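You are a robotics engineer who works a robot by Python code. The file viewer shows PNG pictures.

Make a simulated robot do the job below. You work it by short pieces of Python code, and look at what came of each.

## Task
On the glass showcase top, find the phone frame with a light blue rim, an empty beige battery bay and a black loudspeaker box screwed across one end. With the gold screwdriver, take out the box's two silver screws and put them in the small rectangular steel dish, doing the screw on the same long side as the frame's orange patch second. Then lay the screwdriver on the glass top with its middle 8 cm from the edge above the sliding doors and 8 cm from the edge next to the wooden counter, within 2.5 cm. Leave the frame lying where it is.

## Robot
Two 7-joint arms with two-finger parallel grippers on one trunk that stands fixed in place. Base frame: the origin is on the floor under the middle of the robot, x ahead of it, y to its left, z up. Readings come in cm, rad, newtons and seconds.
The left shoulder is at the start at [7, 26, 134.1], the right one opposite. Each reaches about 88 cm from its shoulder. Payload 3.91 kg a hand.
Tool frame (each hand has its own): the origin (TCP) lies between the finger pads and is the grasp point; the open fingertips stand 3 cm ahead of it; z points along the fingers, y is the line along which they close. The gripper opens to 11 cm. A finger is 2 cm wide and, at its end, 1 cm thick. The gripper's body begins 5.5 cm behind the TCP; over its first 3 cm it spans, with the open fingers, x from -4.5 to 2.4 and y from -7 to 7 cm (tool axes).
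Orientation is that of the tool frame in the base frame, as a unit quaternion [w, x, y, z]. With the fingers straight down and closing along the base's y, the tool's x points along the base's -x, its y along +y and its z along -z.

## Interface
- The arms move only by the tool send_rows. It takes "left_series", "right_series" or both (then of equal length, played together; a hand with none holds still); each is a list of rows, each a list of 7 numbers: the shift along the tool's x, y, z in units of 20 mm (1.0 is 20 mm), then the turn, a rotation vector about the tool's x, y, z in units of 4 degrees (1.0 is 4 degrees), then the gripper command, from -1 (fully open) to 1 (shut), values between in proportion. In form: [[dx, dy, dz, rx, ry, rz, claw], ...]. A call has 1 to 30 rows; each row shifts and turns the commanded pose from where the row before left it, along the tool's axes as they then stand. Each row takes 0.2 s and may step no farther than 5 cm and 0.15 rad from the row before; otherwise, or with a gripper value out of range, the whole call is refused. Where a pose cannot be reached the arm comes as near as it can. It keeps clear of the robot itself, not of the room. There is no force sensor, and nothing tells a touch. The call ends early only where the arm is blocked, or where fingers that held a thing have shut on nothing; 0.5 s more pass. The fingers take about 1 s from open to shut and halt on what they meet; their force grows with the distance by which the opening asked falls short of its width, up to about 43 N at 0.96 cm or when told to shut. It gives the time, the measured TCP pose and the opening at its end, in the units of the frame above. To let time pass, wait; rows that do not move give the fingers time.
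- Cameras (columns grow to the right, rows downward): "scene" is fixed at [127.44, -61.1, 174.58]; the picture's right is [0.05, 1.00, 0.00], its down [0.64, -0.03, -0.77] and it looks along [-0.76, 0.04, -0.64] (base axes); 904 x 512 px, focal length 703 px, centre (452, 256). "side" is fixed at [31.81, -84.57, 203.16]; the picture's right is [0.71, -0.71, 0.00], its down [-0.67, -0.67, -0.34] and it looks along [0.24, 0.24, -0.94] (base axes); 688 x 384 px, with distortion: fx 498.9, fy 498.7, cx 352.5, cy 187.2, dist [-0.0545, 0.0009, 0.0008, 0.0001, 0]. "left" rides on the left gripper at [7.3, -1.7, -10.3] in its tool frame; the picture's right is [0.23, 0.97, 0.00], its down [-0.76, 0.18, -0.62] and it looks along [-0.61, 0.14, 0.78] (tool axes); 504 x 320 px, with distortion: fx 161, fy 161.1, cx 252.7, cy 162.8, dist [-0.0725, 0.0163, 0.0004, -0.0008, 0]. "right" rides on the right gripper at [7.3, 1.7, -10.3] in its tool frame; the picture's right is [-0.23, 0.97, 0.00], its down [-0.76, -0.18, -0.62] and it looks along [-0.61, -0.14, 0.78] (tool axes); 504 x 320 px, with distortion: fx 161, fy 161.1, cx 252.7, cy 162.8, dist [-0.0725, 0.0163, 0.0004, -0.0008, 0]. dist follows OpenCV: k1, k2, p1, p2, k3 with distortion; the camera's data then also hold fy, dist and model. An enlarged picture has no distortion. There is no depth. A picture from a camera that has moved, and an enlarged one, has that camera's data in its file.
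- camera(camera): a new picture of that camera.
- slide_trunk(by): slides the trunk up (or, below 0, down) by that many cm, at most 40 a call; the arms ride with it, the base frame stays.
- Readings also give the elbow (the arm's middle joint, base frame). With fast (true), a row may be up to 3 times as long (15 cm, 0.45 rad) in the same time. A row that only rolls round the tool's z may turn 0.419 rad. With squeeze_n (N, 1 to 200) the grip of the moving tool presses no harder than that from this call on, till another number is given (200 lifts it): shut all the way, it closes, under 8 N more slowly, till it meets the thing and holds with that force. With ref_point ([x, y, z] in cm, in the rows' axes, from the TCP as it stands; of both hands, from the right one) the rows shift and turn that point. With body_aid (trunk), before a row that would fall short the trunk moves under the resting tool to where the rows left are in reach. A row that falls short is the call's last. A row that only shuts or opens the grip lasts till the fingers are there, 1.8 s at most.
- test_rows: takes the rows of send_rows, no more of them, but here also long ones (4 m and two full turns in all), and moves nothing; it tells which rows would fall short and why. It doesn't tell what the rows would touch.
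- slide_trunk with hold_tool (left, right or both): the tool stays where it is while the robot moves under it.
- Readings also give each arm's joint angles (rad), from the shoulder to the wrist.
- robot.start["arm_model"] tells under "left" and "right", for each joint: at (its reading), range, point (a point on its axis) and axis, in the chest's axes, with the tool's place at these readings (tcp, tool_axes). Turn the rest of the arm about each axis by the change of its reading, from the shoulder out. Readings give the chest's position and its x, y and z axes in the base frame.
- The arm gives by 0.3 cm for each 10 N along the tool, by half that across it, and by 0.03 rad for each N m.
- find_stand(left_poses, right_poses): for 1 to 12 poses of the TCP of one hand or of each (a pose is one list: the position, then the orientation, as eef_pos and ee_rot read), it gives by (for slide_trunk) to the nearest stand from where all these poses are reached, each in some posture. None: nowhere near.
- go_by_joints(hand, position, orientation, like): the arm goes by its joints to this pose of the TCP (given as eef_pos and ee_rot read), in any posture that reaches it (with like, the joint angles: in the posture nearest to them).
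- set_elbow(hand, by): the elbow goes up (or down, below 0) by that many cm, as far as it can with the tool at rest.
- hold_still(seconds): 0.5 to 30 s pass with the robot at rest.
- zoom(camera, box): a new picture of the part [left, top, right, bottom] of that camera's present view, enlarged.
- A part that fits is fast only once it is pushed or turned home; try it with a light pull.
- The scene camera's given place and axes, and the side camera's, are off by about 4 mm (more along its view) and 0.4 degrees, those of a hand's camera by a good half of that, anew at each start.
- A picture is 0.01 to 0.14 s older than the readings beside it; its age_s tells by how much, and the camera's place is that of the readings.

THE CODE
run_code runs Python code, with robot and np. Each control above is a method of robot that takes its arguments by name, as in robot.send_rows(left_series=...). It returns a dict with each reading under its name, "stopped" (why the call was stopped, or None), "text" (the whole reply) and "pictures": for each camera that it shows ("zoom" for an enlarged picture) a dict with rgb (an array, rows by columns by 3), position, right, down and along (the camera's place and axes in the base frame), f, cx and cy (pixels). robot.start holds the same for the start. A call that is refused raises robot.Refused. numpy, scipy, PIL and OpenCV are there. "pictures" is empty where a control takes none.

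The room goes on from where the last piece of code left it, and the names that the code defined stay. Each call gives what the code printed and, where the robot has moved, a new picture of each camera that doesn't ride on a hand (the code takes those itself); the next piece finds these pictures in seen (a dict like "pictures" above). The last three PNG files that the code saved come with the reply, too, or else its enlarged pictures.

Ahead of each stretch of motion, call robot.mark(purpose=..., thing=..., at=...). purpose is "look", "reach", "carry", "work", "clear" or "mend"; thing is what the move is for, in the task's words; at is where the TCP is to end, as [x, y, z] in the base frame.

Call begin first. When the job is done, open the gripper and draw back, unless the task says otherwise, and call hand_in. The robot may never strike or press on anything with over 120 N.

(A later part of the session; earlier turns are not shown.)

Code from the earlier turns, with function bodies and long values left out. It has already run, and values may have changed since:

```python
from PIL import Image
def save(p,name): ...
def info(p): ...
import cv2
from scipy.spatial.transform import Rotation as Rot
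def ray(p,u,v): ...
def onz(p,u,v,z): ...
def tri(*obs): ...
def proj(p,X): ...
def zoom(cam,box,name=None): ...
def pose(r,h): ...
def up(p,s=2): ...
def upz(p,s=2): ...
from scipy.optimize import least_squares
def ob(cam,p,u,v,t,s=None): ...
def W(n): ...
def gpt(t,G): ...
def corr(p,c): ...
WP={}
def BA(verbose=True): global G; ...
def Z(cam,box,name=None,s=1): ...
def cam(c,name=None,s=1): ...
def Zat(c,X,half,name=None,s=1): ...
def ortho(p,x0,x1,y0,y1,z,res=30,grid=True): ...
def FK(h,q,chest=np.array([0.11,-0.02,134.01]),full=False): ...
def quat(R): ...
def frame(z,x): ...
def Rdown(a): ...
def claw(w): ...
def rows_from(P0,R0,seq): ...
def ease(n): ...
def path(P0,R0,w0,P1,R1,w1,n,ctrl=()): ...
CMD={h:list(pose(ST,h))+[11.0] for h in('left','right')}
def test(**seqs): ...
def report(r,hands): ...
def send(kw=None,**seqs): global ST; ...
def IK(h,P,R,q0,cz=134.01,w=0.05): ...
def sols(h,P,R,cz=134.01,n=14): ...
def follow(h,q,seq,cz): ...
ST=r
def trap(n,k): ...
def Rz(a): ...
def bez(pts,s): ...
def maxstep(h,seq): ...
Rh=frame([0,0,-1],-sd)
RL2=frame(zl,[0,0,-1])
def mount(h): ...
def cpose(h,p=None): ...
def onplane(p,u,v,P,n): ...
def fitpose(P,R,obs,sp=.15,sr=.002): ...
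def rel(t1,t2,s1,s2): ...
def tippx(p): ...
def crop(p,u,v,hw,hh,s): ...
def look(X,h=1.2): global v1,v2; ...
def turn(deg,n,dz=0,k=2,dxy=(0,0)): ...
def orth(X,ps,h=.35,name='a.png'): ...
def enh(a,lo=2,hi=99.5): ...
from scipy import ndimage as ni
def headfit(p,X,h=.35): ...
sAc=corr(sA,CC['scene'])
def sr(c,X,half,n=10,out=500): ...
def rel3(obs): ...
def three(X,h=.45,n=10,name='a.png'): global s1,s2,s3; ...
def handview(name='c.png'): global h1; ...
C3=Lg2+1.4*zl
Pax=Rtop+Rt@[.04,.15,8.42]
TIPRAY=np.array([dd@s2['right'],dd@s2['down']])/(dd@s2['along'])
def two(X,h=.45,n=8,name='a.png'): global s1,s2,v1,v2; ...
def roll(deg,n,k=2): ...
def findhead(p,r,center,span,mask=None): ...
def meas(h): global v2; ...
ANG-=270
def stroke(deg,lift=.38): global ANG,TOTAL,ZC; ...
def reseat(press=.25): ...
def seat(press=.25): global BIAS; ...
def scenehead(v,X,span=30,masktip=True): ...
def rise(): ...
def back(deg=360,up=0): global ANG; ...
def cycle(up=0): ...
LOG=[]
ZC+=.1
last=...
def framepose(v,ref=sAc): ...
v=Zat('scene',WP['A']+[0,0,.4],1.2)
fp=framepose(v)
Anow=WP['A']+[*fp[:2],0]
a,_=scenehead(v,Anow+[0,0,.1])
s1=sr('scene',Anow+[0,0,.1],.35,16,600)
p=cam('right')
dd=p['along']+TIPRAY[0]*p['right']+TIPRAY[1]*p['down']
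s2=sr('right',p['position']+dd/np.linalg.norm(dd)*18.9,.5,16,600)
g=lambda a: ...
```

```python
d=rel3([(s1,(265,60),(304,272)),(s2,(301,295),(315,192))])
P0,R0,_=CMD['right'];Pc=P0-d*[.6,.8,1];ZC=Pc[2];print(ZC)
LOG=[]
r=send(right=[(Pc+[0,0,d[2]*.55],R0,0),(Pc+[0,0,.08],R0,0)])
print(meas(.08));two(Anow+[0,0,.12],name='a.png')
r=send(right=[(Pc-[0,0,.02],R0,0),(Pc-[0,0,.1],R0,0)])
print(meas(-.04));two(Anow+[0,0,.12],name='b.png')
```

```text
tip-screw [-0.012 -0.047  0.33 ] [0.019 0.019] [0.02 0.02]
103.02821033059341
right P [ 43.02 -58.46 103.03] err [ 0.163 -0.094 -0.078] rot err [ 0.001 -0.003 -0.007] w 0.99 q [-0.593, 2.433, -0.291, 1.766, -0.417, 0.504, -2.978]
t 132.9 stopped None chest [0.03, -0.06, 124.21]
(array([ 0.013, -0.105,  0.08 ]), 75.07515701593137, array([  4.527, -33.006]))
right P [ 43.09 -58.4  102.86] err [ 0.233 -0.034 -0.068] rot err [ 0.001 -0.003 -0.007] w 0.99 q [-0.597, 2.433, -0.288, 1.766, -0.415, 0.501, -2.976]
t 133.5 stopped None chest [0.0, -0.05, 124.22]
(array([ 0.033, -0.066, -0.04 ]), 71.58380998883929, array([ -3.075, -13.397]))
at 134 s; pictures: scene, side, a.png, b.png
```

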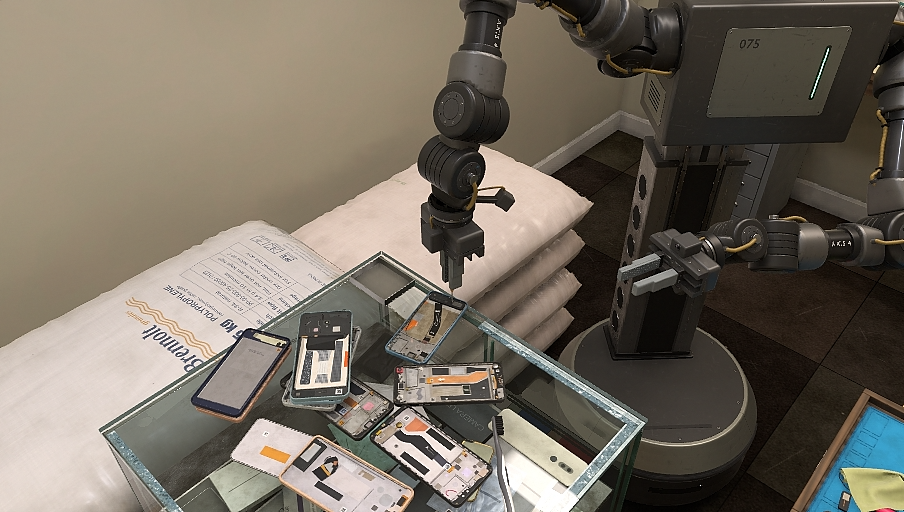

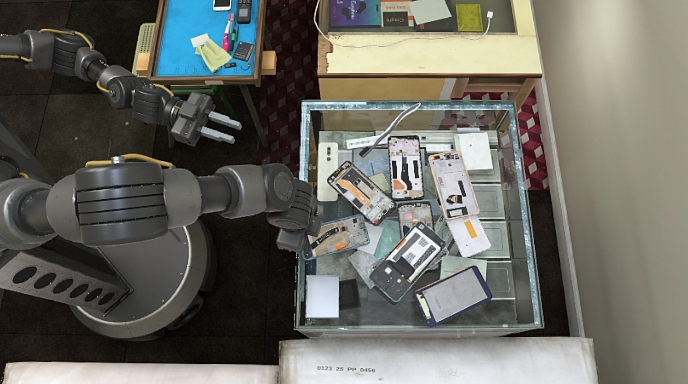

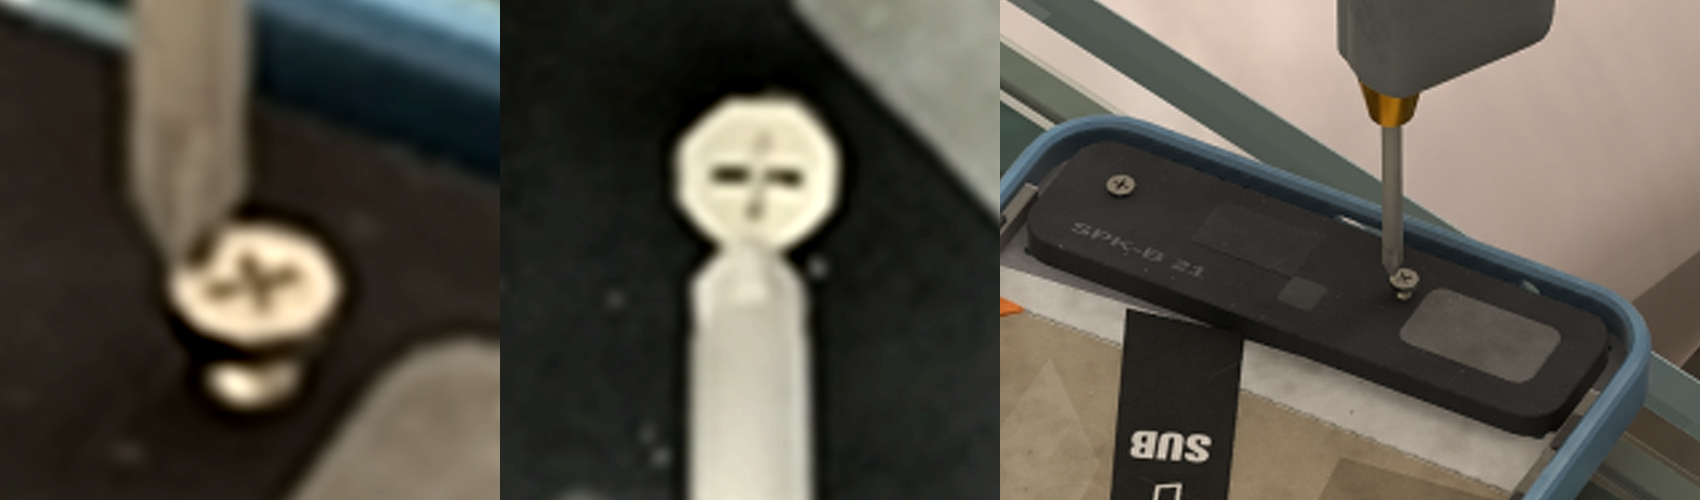

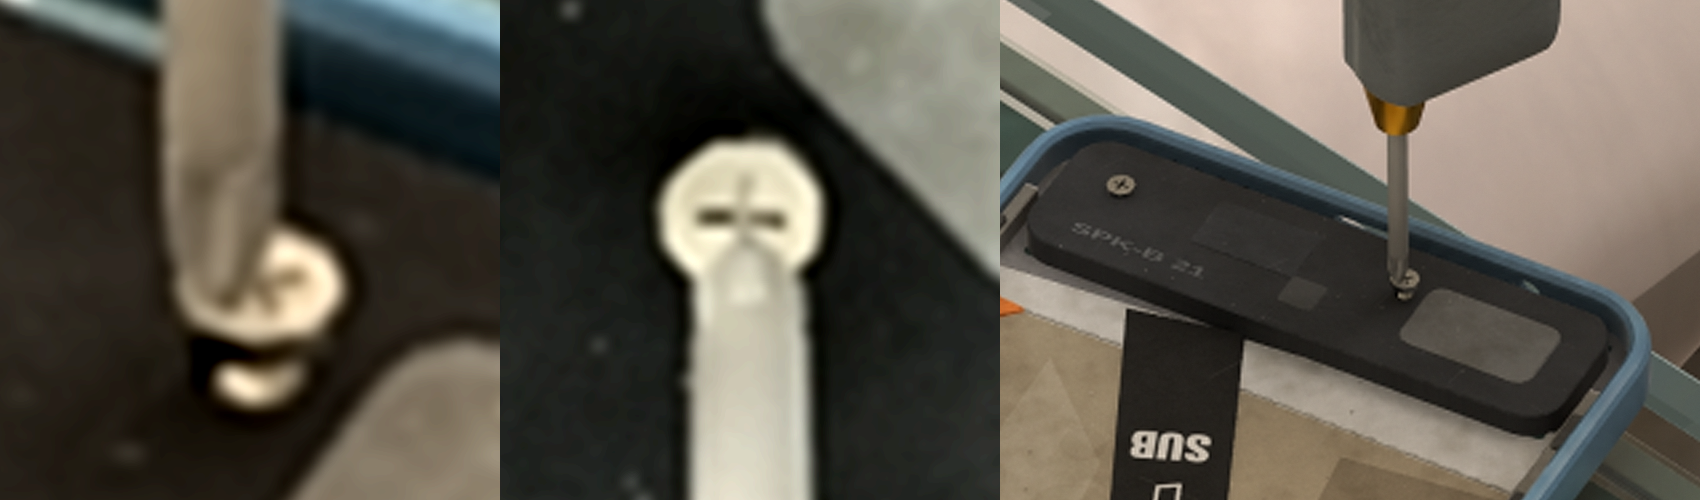

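```python
P0,R0,_=CMD['right'];P1=P0+[-.015,.06,0]
r=send(right=[(P1+[0,0,.03],R0,0),(P1-[0,0,.03],R0,0)])
print(meas(-.04));two(Anow+[0,0,.12],name='a.png')
r=send(right=[(P1+[0,0,z],R0,0) for z in(.02,.07,.12,.17)])
print(meas(-.04));two(Anow+[0,0,.12],name='b.png')
```

```text
right P [ 43.17 -58.33 102.8 ] err [ 0.328 -0.024 -0.098] rot err [-0.    -0.004 -0.007] w 0.99 q [-0.593, 2.433, -0.29, 1.772, -0.415, 0.496, -2.974]
t 134.0 stopped None chest [0.0, -0.05, 124.22]
(array([ 0.03 , -0.056, -0.04 ]), 68.72727110327745, array([ -3.075, -10.941]))
right P [ 43.02 -58.23 102.93] err [ 0.178  0.076 -0.168] rot err [ 0.002 -0.001 -0.007] w 0.99 q [-0.59, 2.433, -0.291, 1.772, -0.417, 0.499, -2.976]
t 135.0 stopped None chest [0.03, -0.07, 124.21]
(array([-0.029, -0.096, -0.04 ]), 81.08764150191327, array([ 14.117, -15.853]))
at 135 s; pictures: scene, side, a.png, b.png
```

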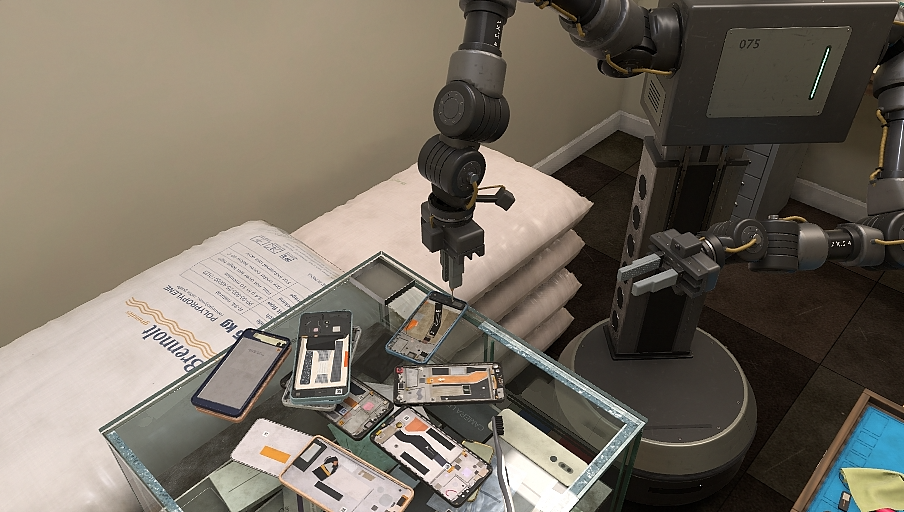

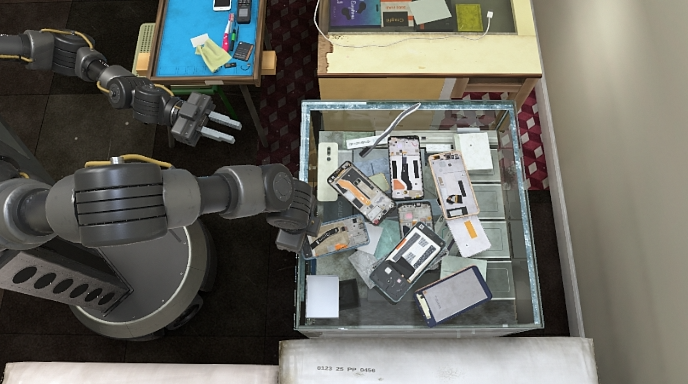

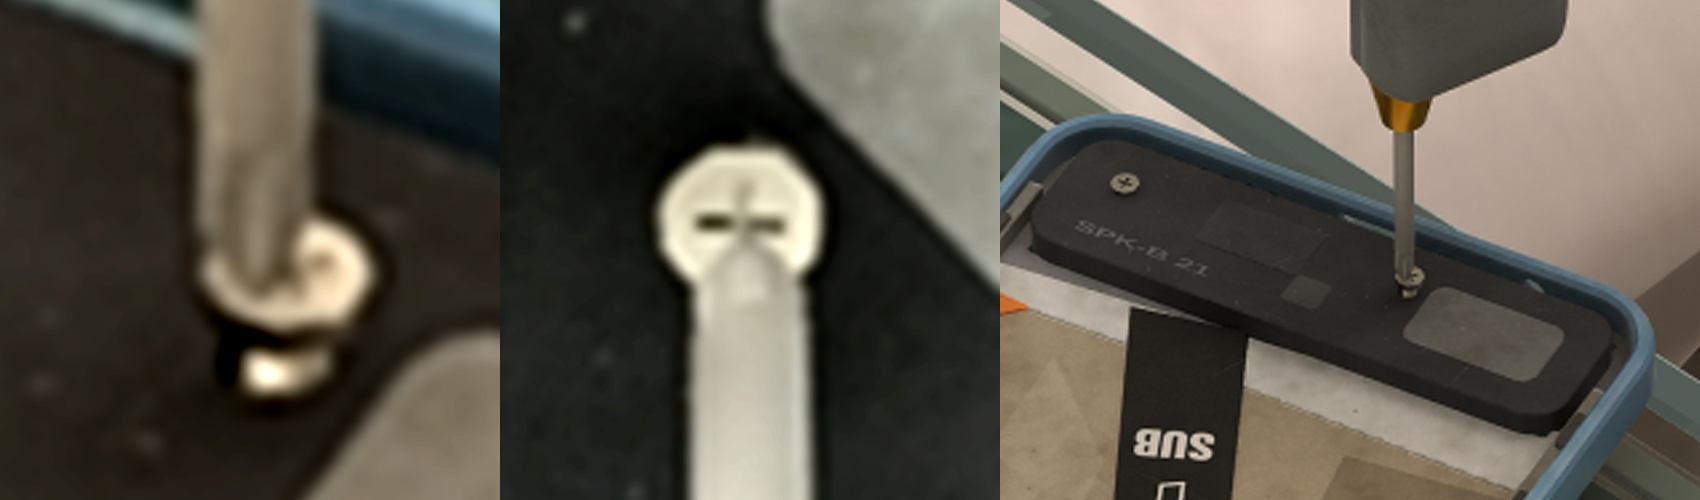

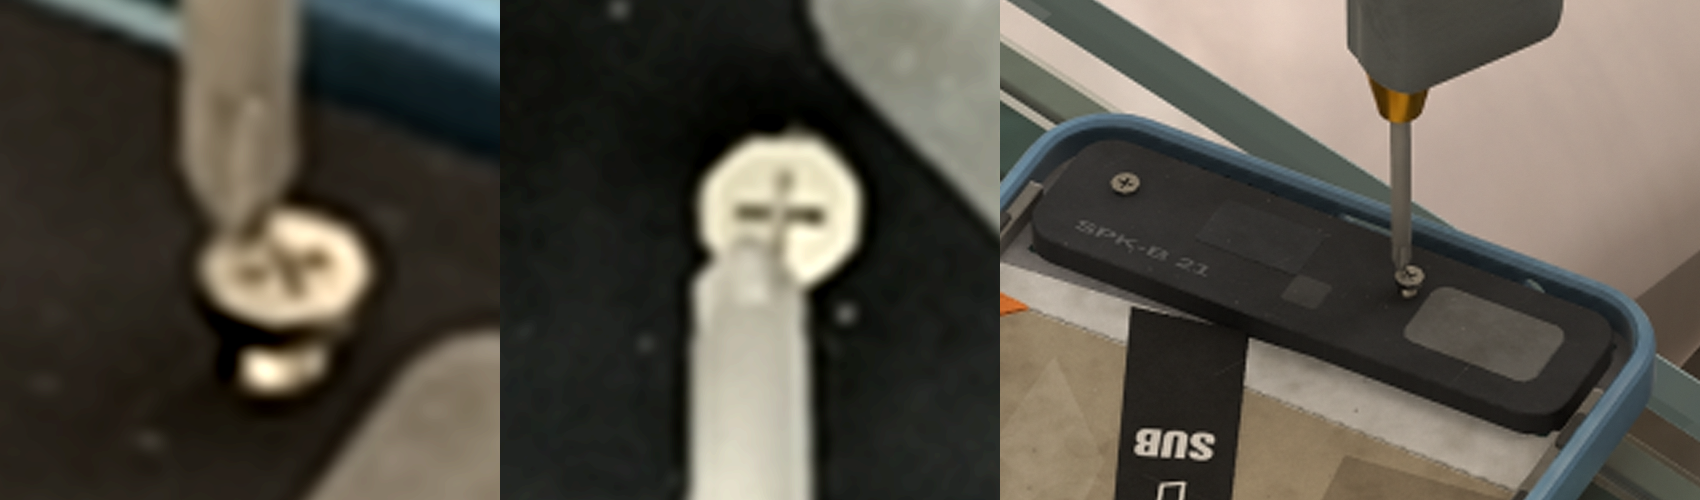

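```python
print(robot.find_stand(left_poses=[[*(Anow+[-1,2.3,1.5])]+quat(frame([.35,-.8,-.5],[0,0,1]))])['text'])
def rebase(h,dp,dr):
    CMD[h][0]=CMD[h][0]+dp;CMD[h][1]=Rot.from_rotvec(dr).as_matrix()@CMD[h][1]
rebase('right',[.2,0,-.12],[0,0,-.007])
def to_left(ang):
    P0,R0,_=CMD['right'];n=30;a=np.radians(205-ang)
    a+=Rot.from_matrix(Rh@(Rz(a)@R0).T).as_rotvec()[2]
    n=max(14,int(np.ceil(abs(a)/.3))+4)
    up=[(P0+[0,0,.3],R0,0),(P0+[0,0,1.0],R0,0)];E=up[-1][0]
    return up+[(bez([E,E+[0,0,5],Pax+[0,-6,0],Pax],e),Rz(a*s)@R0,0) for s,e in zip(trap(n,3),ease(n))]
seq=to_left(ANG);print(maxstep('right',seq));t=test(right=seq);print(t)
if 'every row' in t:
    robot.mark(purpose='carry',thing='gold screwdriver',at=Pax.tolist())
    r=send({'fast':True},right=seq);ANG=205
    a1=Zat('scene',C3+[0,0,4],8,'a.png');a2=Z('left',[180,80,330,190],'b.png',2);b1=Zat('side',C3+[0,0,4],8,'c.png',2)
```

```text
by: None
(np.float64(2.1781783945361317), np.float64(0.2819209396795416))
every row is in reach
right P [ 50.54 -36.35 107.97] err [-0.078  0.327 -0.011] rot err [0.002 0.    0.003] w 0.99 q [-0.836, 2.445, 0.7, 1.868, -1.082, 0.421, 2.161]
t 139.8 stopped None chest [0.03, -0.03, 124.21]
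at 140 s; pictures: scene, side, a.png, b.png, c.png
```

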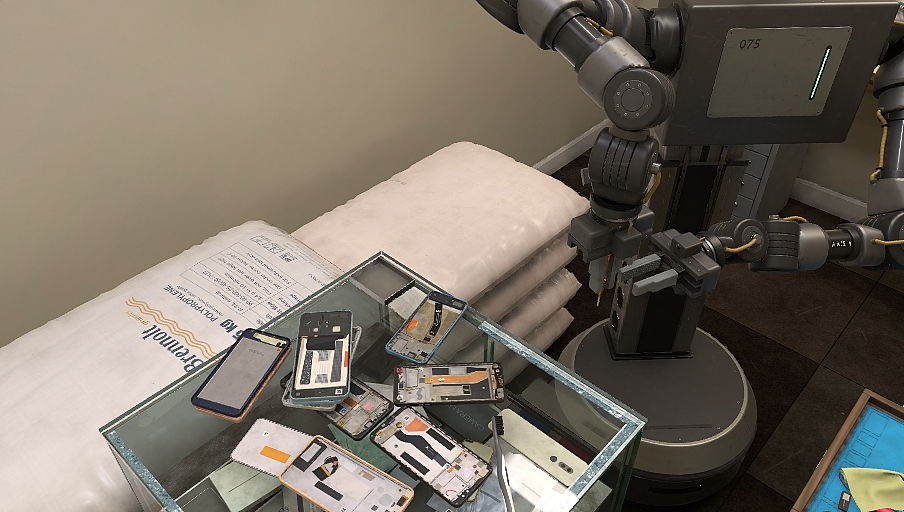

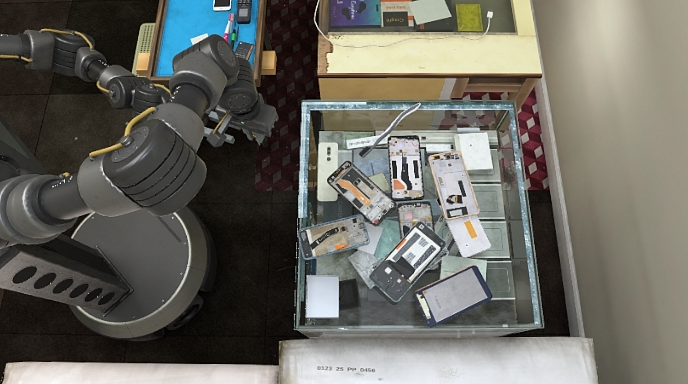

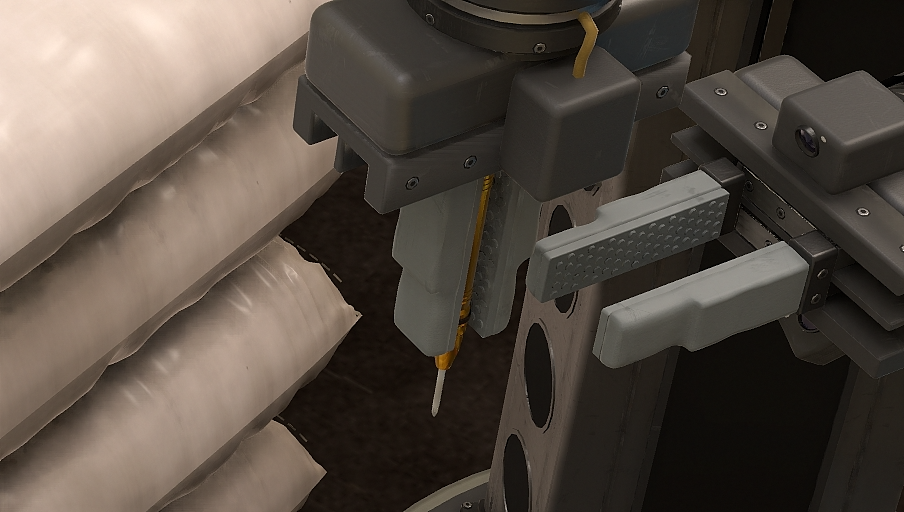

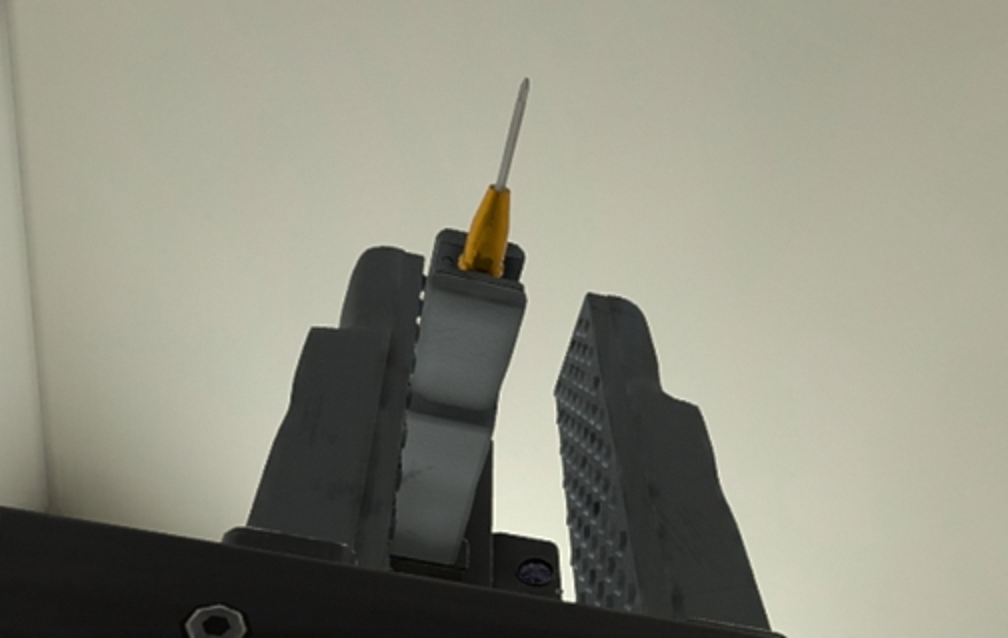

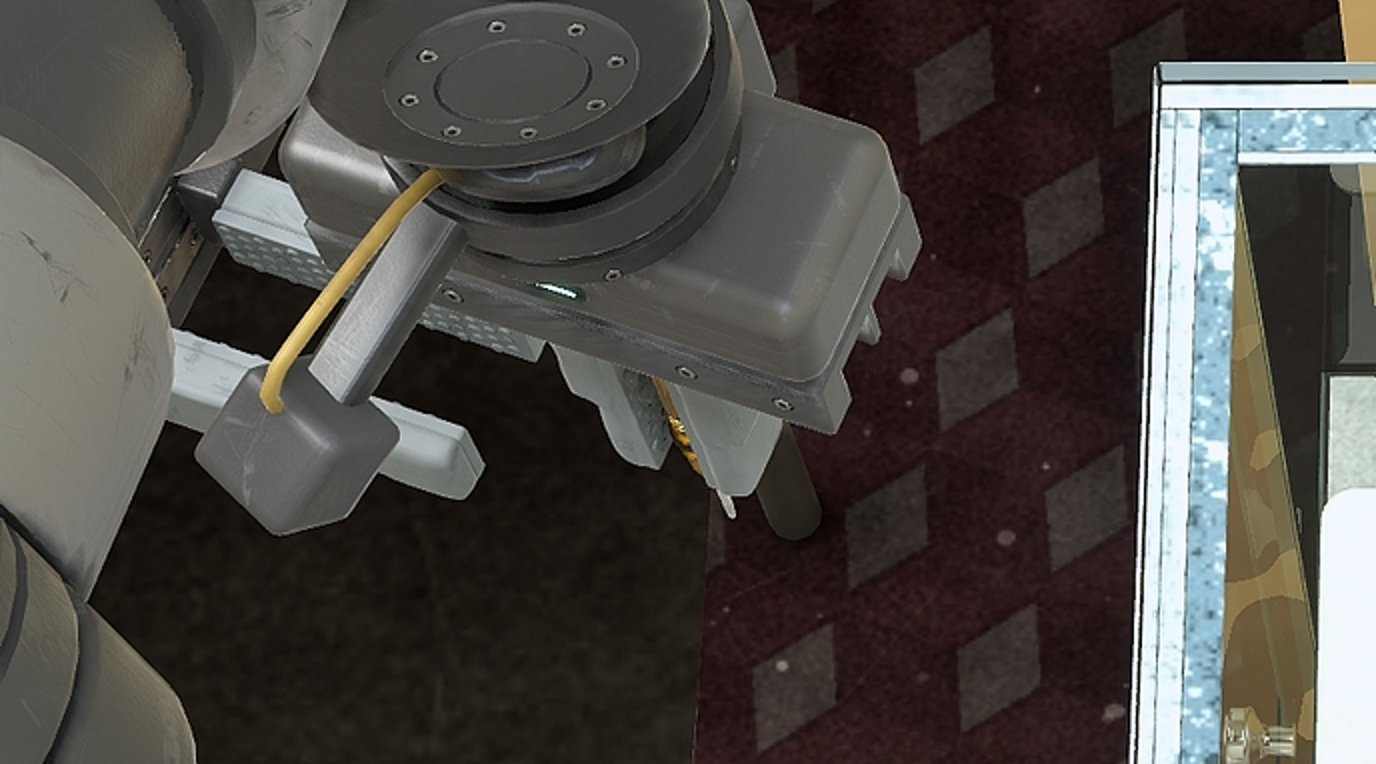

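```python
tipX=tri((a1,435,417),(b1,733,517));print(tipX)
cL=cpose('left',a2);PLr=pose(ST,'left');Pm=(cL[0]+PLr[0])/2;tl=cL[1].T@(tipX[0]-Pm);print('tip in L',tl)
ts=[cL[1].T@(onplane(a2,*uv,cL[0]+cL[1][:,2]*tl[2],cL[1][:,2])-cL[0]) for uv in((527,78),(500,189))];print(ts)
Pt,Rt=fitpose(Pax+[0,.2,0],Rh,[(a1,-1,-2,(412.5,183)),(a1,-1,-1,(470.5,161.5)),(a1,-1,2,(662.5,92)),(b1,1,-2,(783,404)),(b1,1,-1,(686.5,372.5)),(b1,1,1,(453.5,295))]);print('tip in R',Rt.T@(tipX[0]-Pt))
PLt,RLt=fitpose(Pm,RL2,[(a1,-1,-2,(721.5,92)),(a1,-1,-1,(761.5,126)),(a1,-1,1,(863,212))],sp=.07);print('tip in L',RLt.T@(tipX[0]-PLt),'right fingertips in L',RLt.T@(Pt+Rt@[0,0,3]-PLt))
ft=sr('left',Pt+Rt@[0,0,3],1.6,6,800);Image.fromarray(g(ft['rgb'])).save('a.png')
ft2=sr('scene',Pt+Rt@[0,0,3],1.8,6,800);Image.fromarray(g(ft2['rgb'])).save('b.png')
```

```text
(array([ 50.608, -36.394, 100.788]), [0.00036198796035480607, 0.0003619879603480288])
tip in L [2.86  0.107 7.972]
[array([2.566, 0.057, 7.972]), array([0.337, 0.063, 7.972])]
fit [-0.035  0.062 -0.065  0.001 -0.     0.002] res [-0.5 -0.6 -0.7  0.4 -0.7  0.9 -0.4 -0.5 -0.5 -0.9 -0.4 -0.2]
tip in R [-0.026  0.     7.128]
fit [ 0.04   0.23   0.056 -0.     0.    -0.002] res [-1.3  0.  -0.8 -0.1  1.   0.2]
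tip in L [ 2.902 -0.04   8.169] right fingertips in L [-1.226 -0.072  8.175]
at 140 s; pictures: a.png, b.png
```

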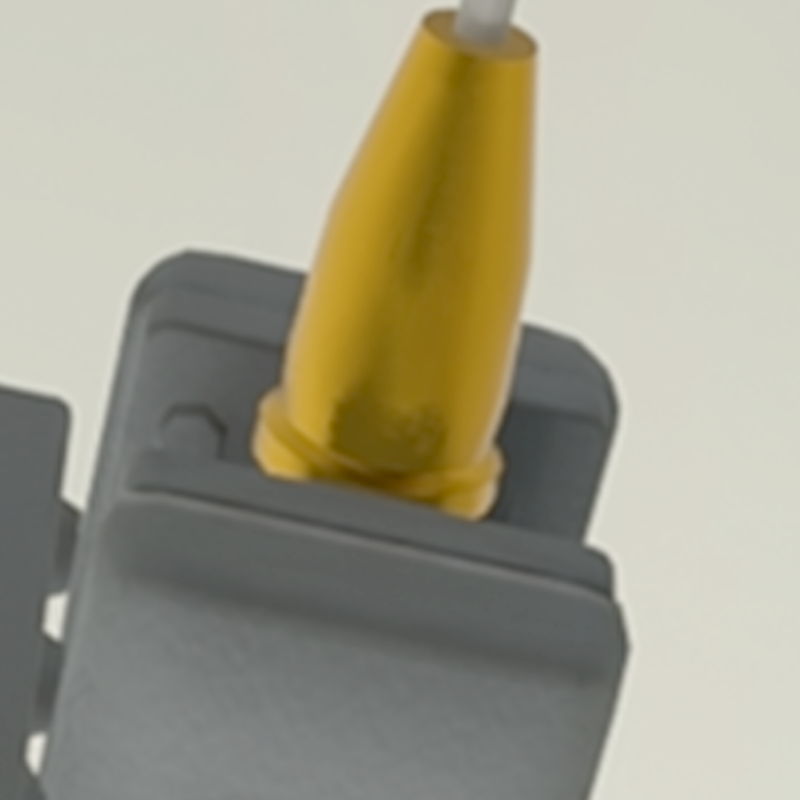

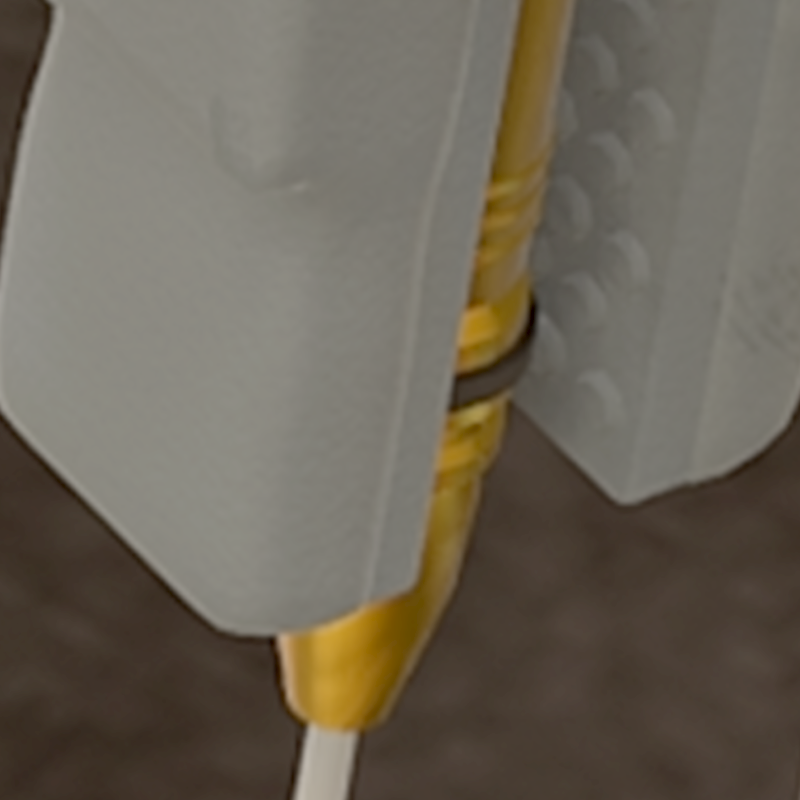

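```python
Lg3=CMD['left'][0]+RL2@[-.02,.02,6.72]
robot.mark(purpose='reach',thing='gold screwdriver',at=Lg3.tolist())
r=send(left=path(*CMD['left'],Lg3,RL2,2.6,6)+[(Lg3,RL2,2.6),(Lg3,RL2,0),(Lg3,RL2,0)]);print(r['right_grip_width'])
a1=Zat('scene',C3+[0,0,4],8,'a.png');a2=Z('left',[205,100,305,170],'b.png',2)
v=Zat('scene',WP['A']+[0,0,.4],1.2);w=Zat('side',WP['A'],1.5,None,2);fp=framepose(v);print(fp)
Anow=WP['A']+[*fp[:2],0];s1=sr('scene',Anow+[0,0,.1],1.2,8,700);s3=sr('side',Anow+[0,0,.1],1.2,8,700)
Image.fromarray(np.hstack([g(s1['rgb']),g(s3['rgb'])])).save('c.png')
```

```text
left P [ 49.89 -35.44 103.76] err [-0.161 -0.14   0.14 ] rot err [-0.002 -0.     0.001] w 0.58 q [0.845, -0.307, -1.339, 1.227, 0.101, -0.271, 0.728]
t 142.3 stopped None chest [0.02, -0.07, 124.21]
0.99
[ 0.25   0.168 -0.003]
at 142 s; pictures: scene, side, a.png, b.png, c.png
```

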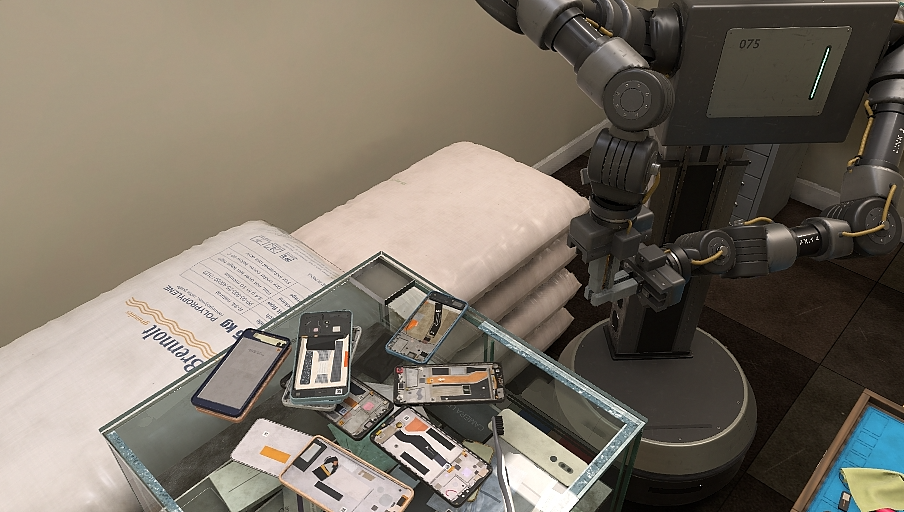

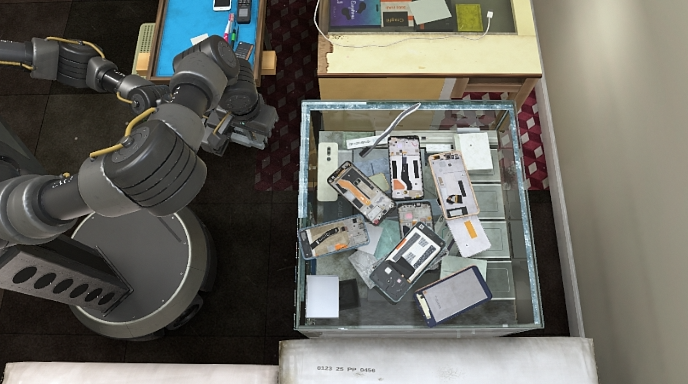

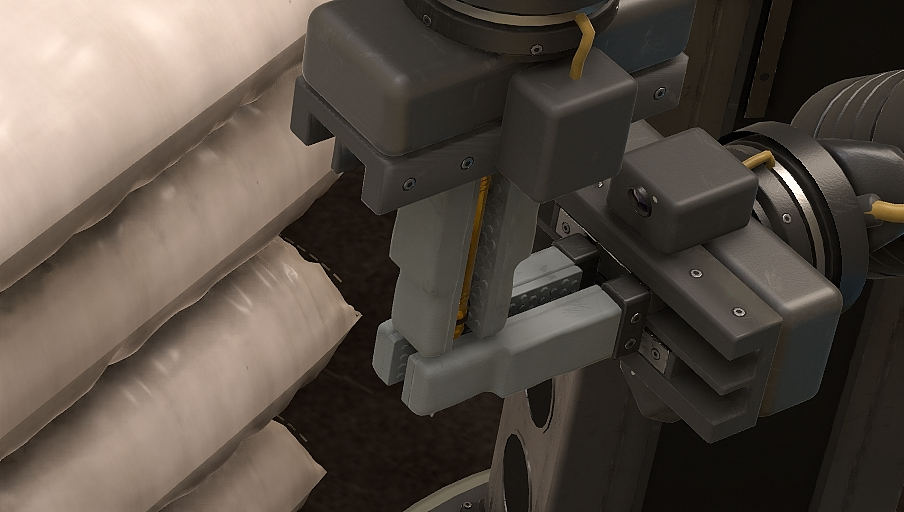

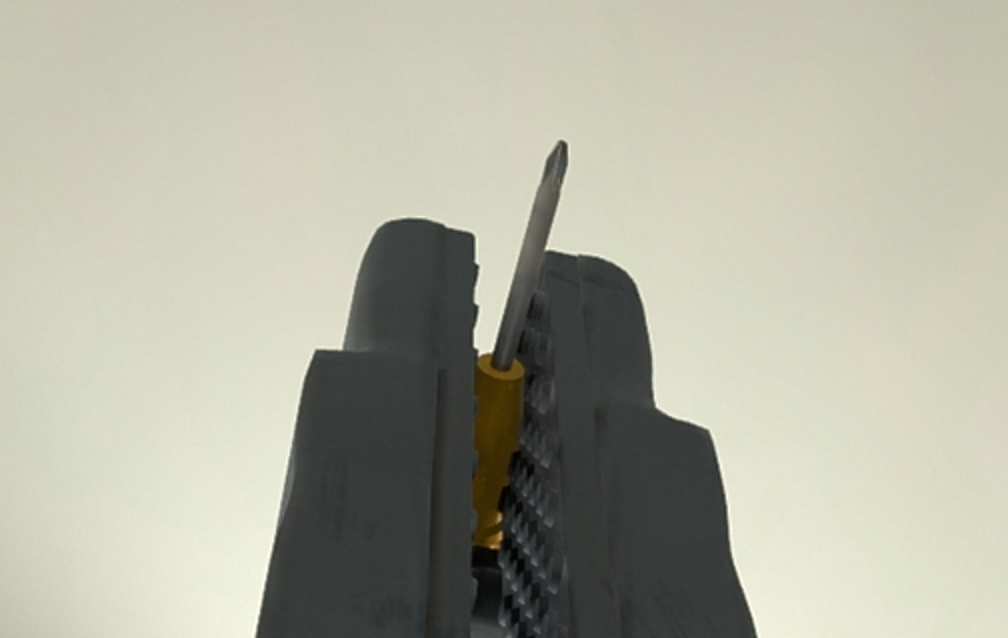

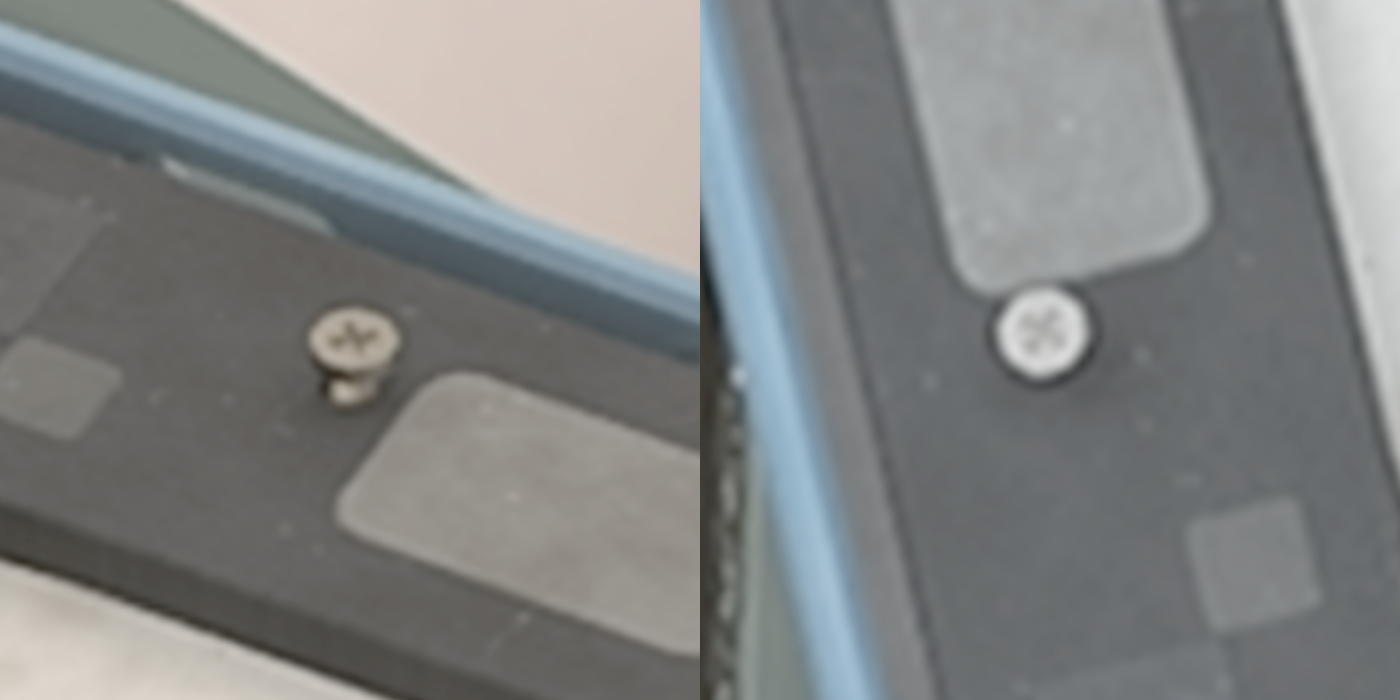

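```python
HA=tri((s1,355,339),(s3,344,331));print('head',HA)
for a,b in(((122,378),(594,497)),((76,438),(620,600)),((22,336),(486,524))):print('box',tri((s1,*a),(s3,*b)))
for a,b in(((122,378),(594,497)),((513,496),(367,126))):print('box',tri((s1,*a),(s3,*b)))
def plane(p,a,b):
    o,d1=ray(p,*a);_,d2=ray(p,*b);n=np.cross(d1,d2);return o,n/np.linalg.norm(n)
o,n=plane(s1,(0,38),(700,293))
for uv in((12,130),(72,420),(130,690)):print('rim',onplane(s3,*uv,o,n)-HA[0])
rebase('right',[-.05,.22,-.04],[0,0,0])
P0=CMD['right'][0];PaxR=P0.copy()
robot.mark(purpose='clear',thing='gold screwdriver',at=(P0+[0,0,9]).tolist())
r=send(right=[(P0,CMD['right'][1],2.0)]);print(r['left_grip_width'])
a1=Zat('scene',C3+[0,0,4],8,'a.png')
```

```text
head (array([ 43.105, -58.128,  95.738]), [0.013867293835226094, 0.013867293835227798])
box (array([ 43.293, -59.041,  95.72 ]), [0.09853065150421464, 0.0985306515042353])
box (array([ 43.147, -59.229,  95.291]), [0.13382642517323615, 0.13382642517324597])
box (array([ 43.004, -59.122,  95.756]), [0.1649696948630845, 0.16496969486310062])
box (array([ 43.293, -59.041,  95.72 ]), [0.09853065150421464, 0.0985306515042353])
box (array([ 43.679, -57.608,  95.526]), [0.015892493520976374, 0.015892493520962704])
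rim [-0.297  1.397 -0.225]
rim [-0.847  0.513 -0.258]
rim [-1.353 -0.313 -0.281]
right P [ 50.56 -36.61 107.9 ] err [-0.008 -0.153 -0.041] rot err [0.002 0.002 0.005] w 2.01 q [-0.838, 2.447, 0.7, 1.861, -1.084, 0.424, 2.157]
t 143.1 stopped None chest [0.02, -0.07, 124.21]
0.63
at 143 s; pictures: scene, side, a.png
```

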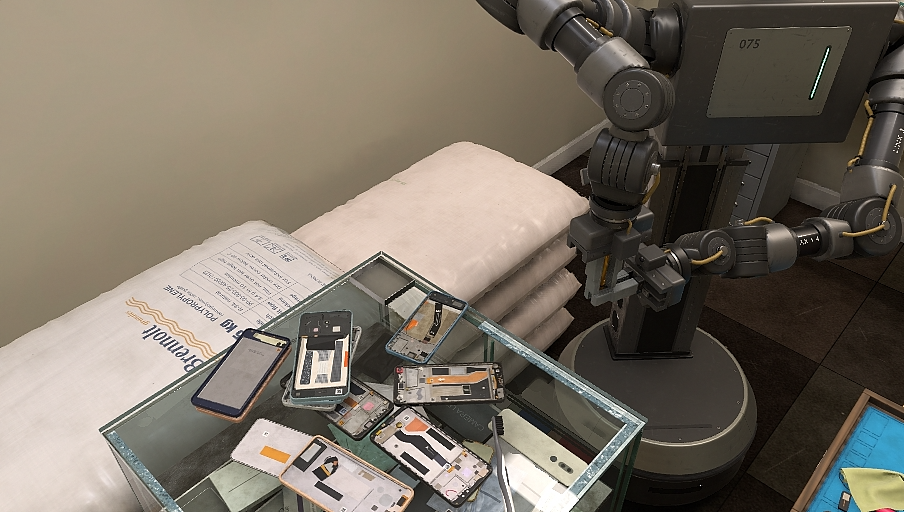

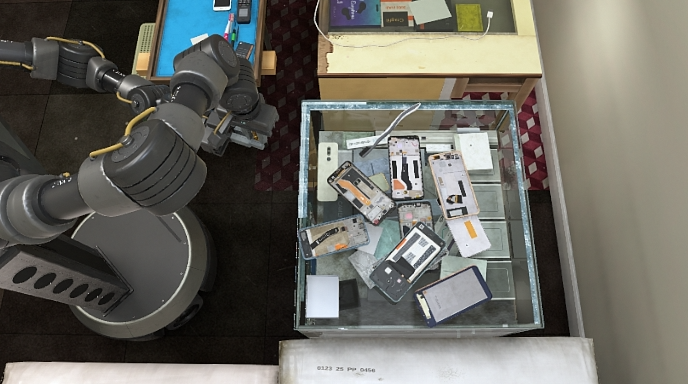

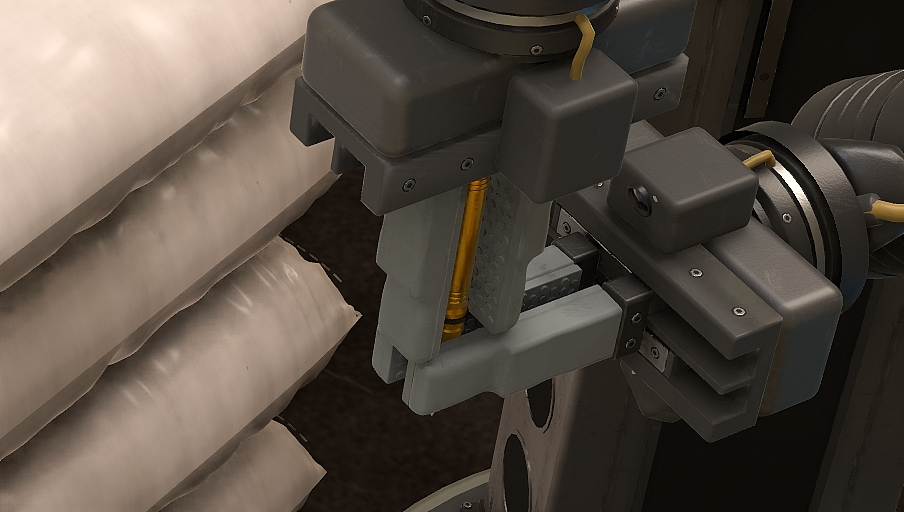

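```python
ZB=95.53;Rk=Rdown(160);P0,R0,_=CMD['right']
Pk=HA[0]-Rk[:,0]*.35;Pk[2]=ZB+3.02+.55
ex=[(P0+R0[:,0]*a+[0,0,b],R0,2.0) for a,b in((.1,.3),(.8,.6),(2.0,.8),(3.4,.9))];E=ex[-1][0]
ss=np.cumsum(np.interp(np.arange(13),[0,3,7,12],[.8,1.3,1.3,.15]));ss/=ss[-1];rv=Rot.from_matrix(R0.T@Rk).as_rotvec()
seq=ex+[(bez([E,E+R0[:,0]*3+[0,-6,0],Pk+[0,0,9],Pk],s),R0@Rot.from_rotvec(rv*e).as_matrix(),2.0 if i<3 else 1.3) for i,(s,e) in enumerate(zip(ss,ease(13)))]
capX=P0+R0@[0,0,-4.3]
print([(b.T@(capX-a)).round(1) for a,b,c in seq[:9]])
t=test(right=seq);print(t,maxstep('right',seq))
if 'every row' in t:
    robot.mark(purpose='reach',thing='first silver screw of the loudspeaker box',at=(Pk-[0,0,.5]).tolist())
    r=send(right=seq);print(r['left_grip_width'])
def pickview(X,h=1.3,name='a.png',n=6):
    global s1,s2
    s1=sr('scene',X,h,n,700);c=cpose('right');s2=sr('right',c[0]+c[1]@[.35,0,3],h,n,700)
    Image.fromarray(np.hstack([g(s1['rgb']),g(s2['rgb'])])).save(name)
pickview(HA[0],1.6)
```

```text
[array([-0.1,  0. , -4. ]), array([-0.8,  0. , -3.7]), array([-2. , -0. , -3.5]), array([-3.4, -0. , -3.4]), array([-4.5,  1.2, -3.4]), array([-5.6,  3. , -3.5]), array([-6.8,  5.4, -3.6]), array([-7.7,  8.4, -3.9]), array([-8. , 11.7, -4.5])]
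every row is in reach (np.float64(2.911491585899571), np.float64(0.08593980292869054))
right P [ 43.55 -58.55  99.03] err [ 0.116 -0.302 -0.07 ] rot err [ 0.002 -0.002  0.001] w 1.3 q [-0.775, 2.018, 0.396, 1.665, -1.112, 0.274, 2.332]
t 146.9 stopped None chest [0.02, -0.08, 124.18]
0.63
at 147 s; pictures: scene, side, a.png
```

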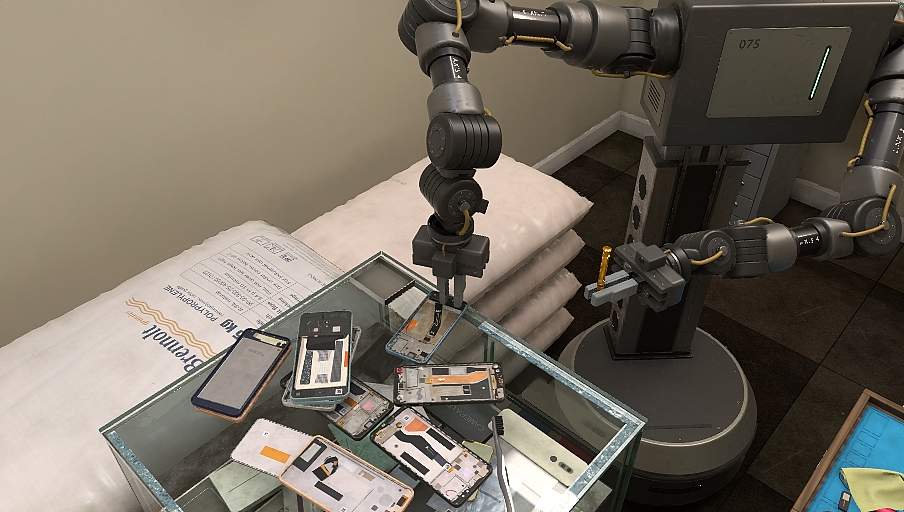

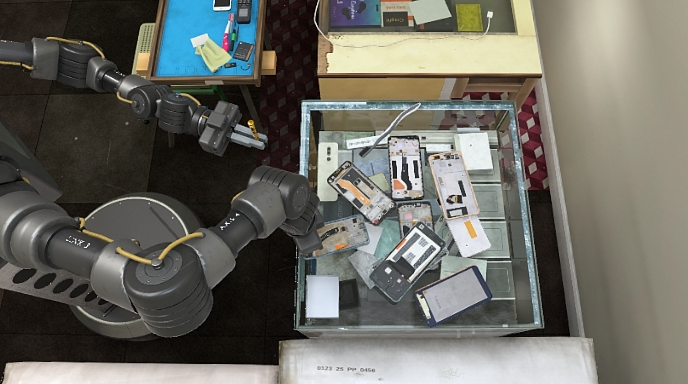

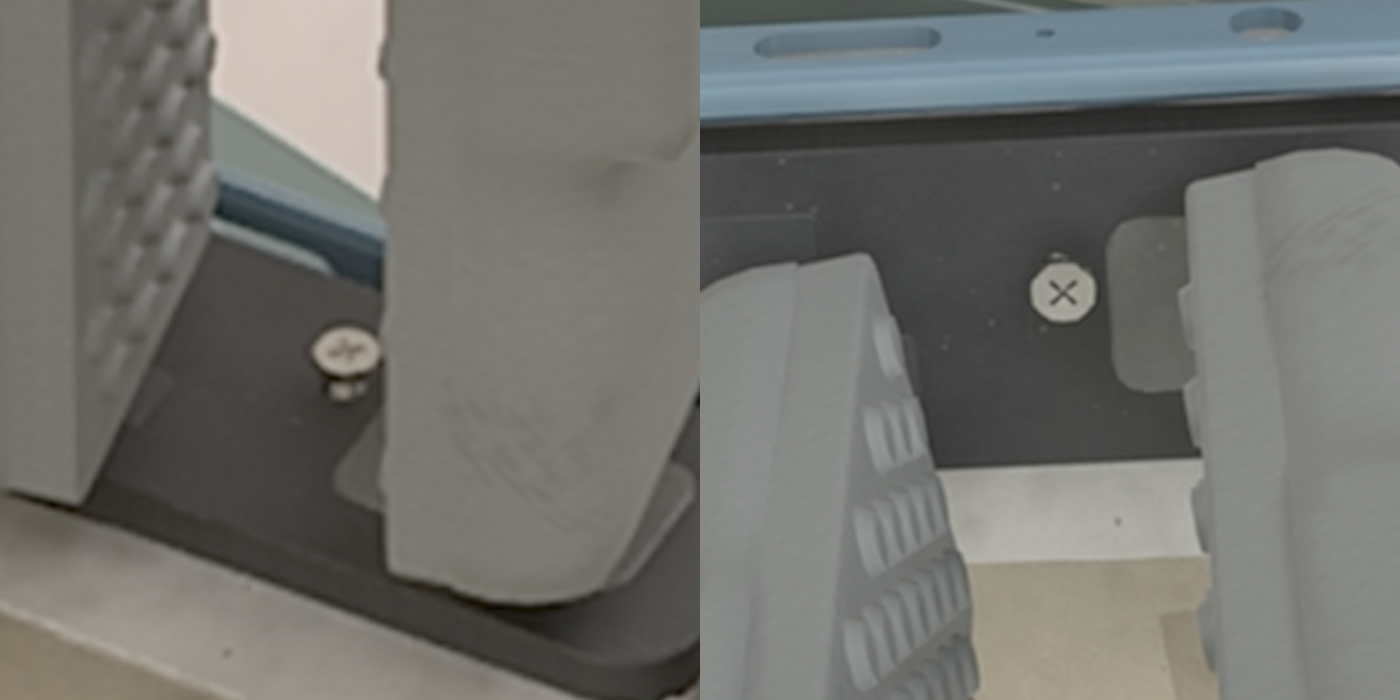

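```python
def pickrel(sc_screw,hc_screw,sc_c,hc_c,hc_c2):
    S,e=tri((s1,*sc_screw),(s2,*hc_screw));K,e2=tri((s1,*sc_c),(s2,*hc_c));K2=onz(s2,*hc_c2,K[2]);R=CMD['right'][1]
    v=R.T@(S-(K+K2)/2);print('screw from the pads front-edge middle (tool)',v,'gap',np.linalg.norm(K-K2),e,e2,'tips over box',K[2]-S[2]+.21);return v
v=pickrel((346,351),(363,292),(212,230),(168,254),(486,186))
# scene-only check: pad corners at known spacing
for z in(95.8,95.9,96.0,96.1):
    a=onz(s1,80,505,z);b=onz(s1,388,572,z);print(z,Rk.T@(HA[0]-(a+b)/2),np.linalg.norm(a-b),np.linalg.norm(a-onz(s1,212,230,z)))
```

```text
screw from the pads front-edge middle (tool) [-0.445  0.074  0.134] gap 1.4360466345269183 [0.015233444968391855, 0.015233444968410361] [0.018278068867781674, 0.018278068867792655] tips over box 0.3435728462027816
95.8 [1.403 0.104 0.062] 1.4632547445064357 1.914787276810758
95.9 [1.502 0.071 0.162] 1.4614098670495284 1.9123731053241861
96.0 [1.601 0.039 0.262] 1.4595649895926144 1.9099589338376253
96.1 [1.7   0.007 0.362] 1.4577201121357073 1.9075447623510509
at 147 s; pictures: none, as the robot has not moved
```

```python
P0=CMD['right'][0];P1=P0+Rk@[.05,.06,.36]
r=send(right=[(P1+[0,0,.22],Rk,1.3),(P1+[0,0,.08],Rk,1.3),(P1,Rk,1.3)])
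pickview(HA[0],1.6)
```

```text
right P [ 43.46 -58.25  98.73] err [ 0.053 -0.076 -0.01 ] rot err [ 0.004 -0.001  0.001] w 1.3 q [-0.785, 2.018, 0.398, 1.669, -1.103, 0.271, 2.335]
t 147.9 stopped None chest [0.01, -0.07, 124.18]
at 148 s; pictures: scene, side, a.png
```

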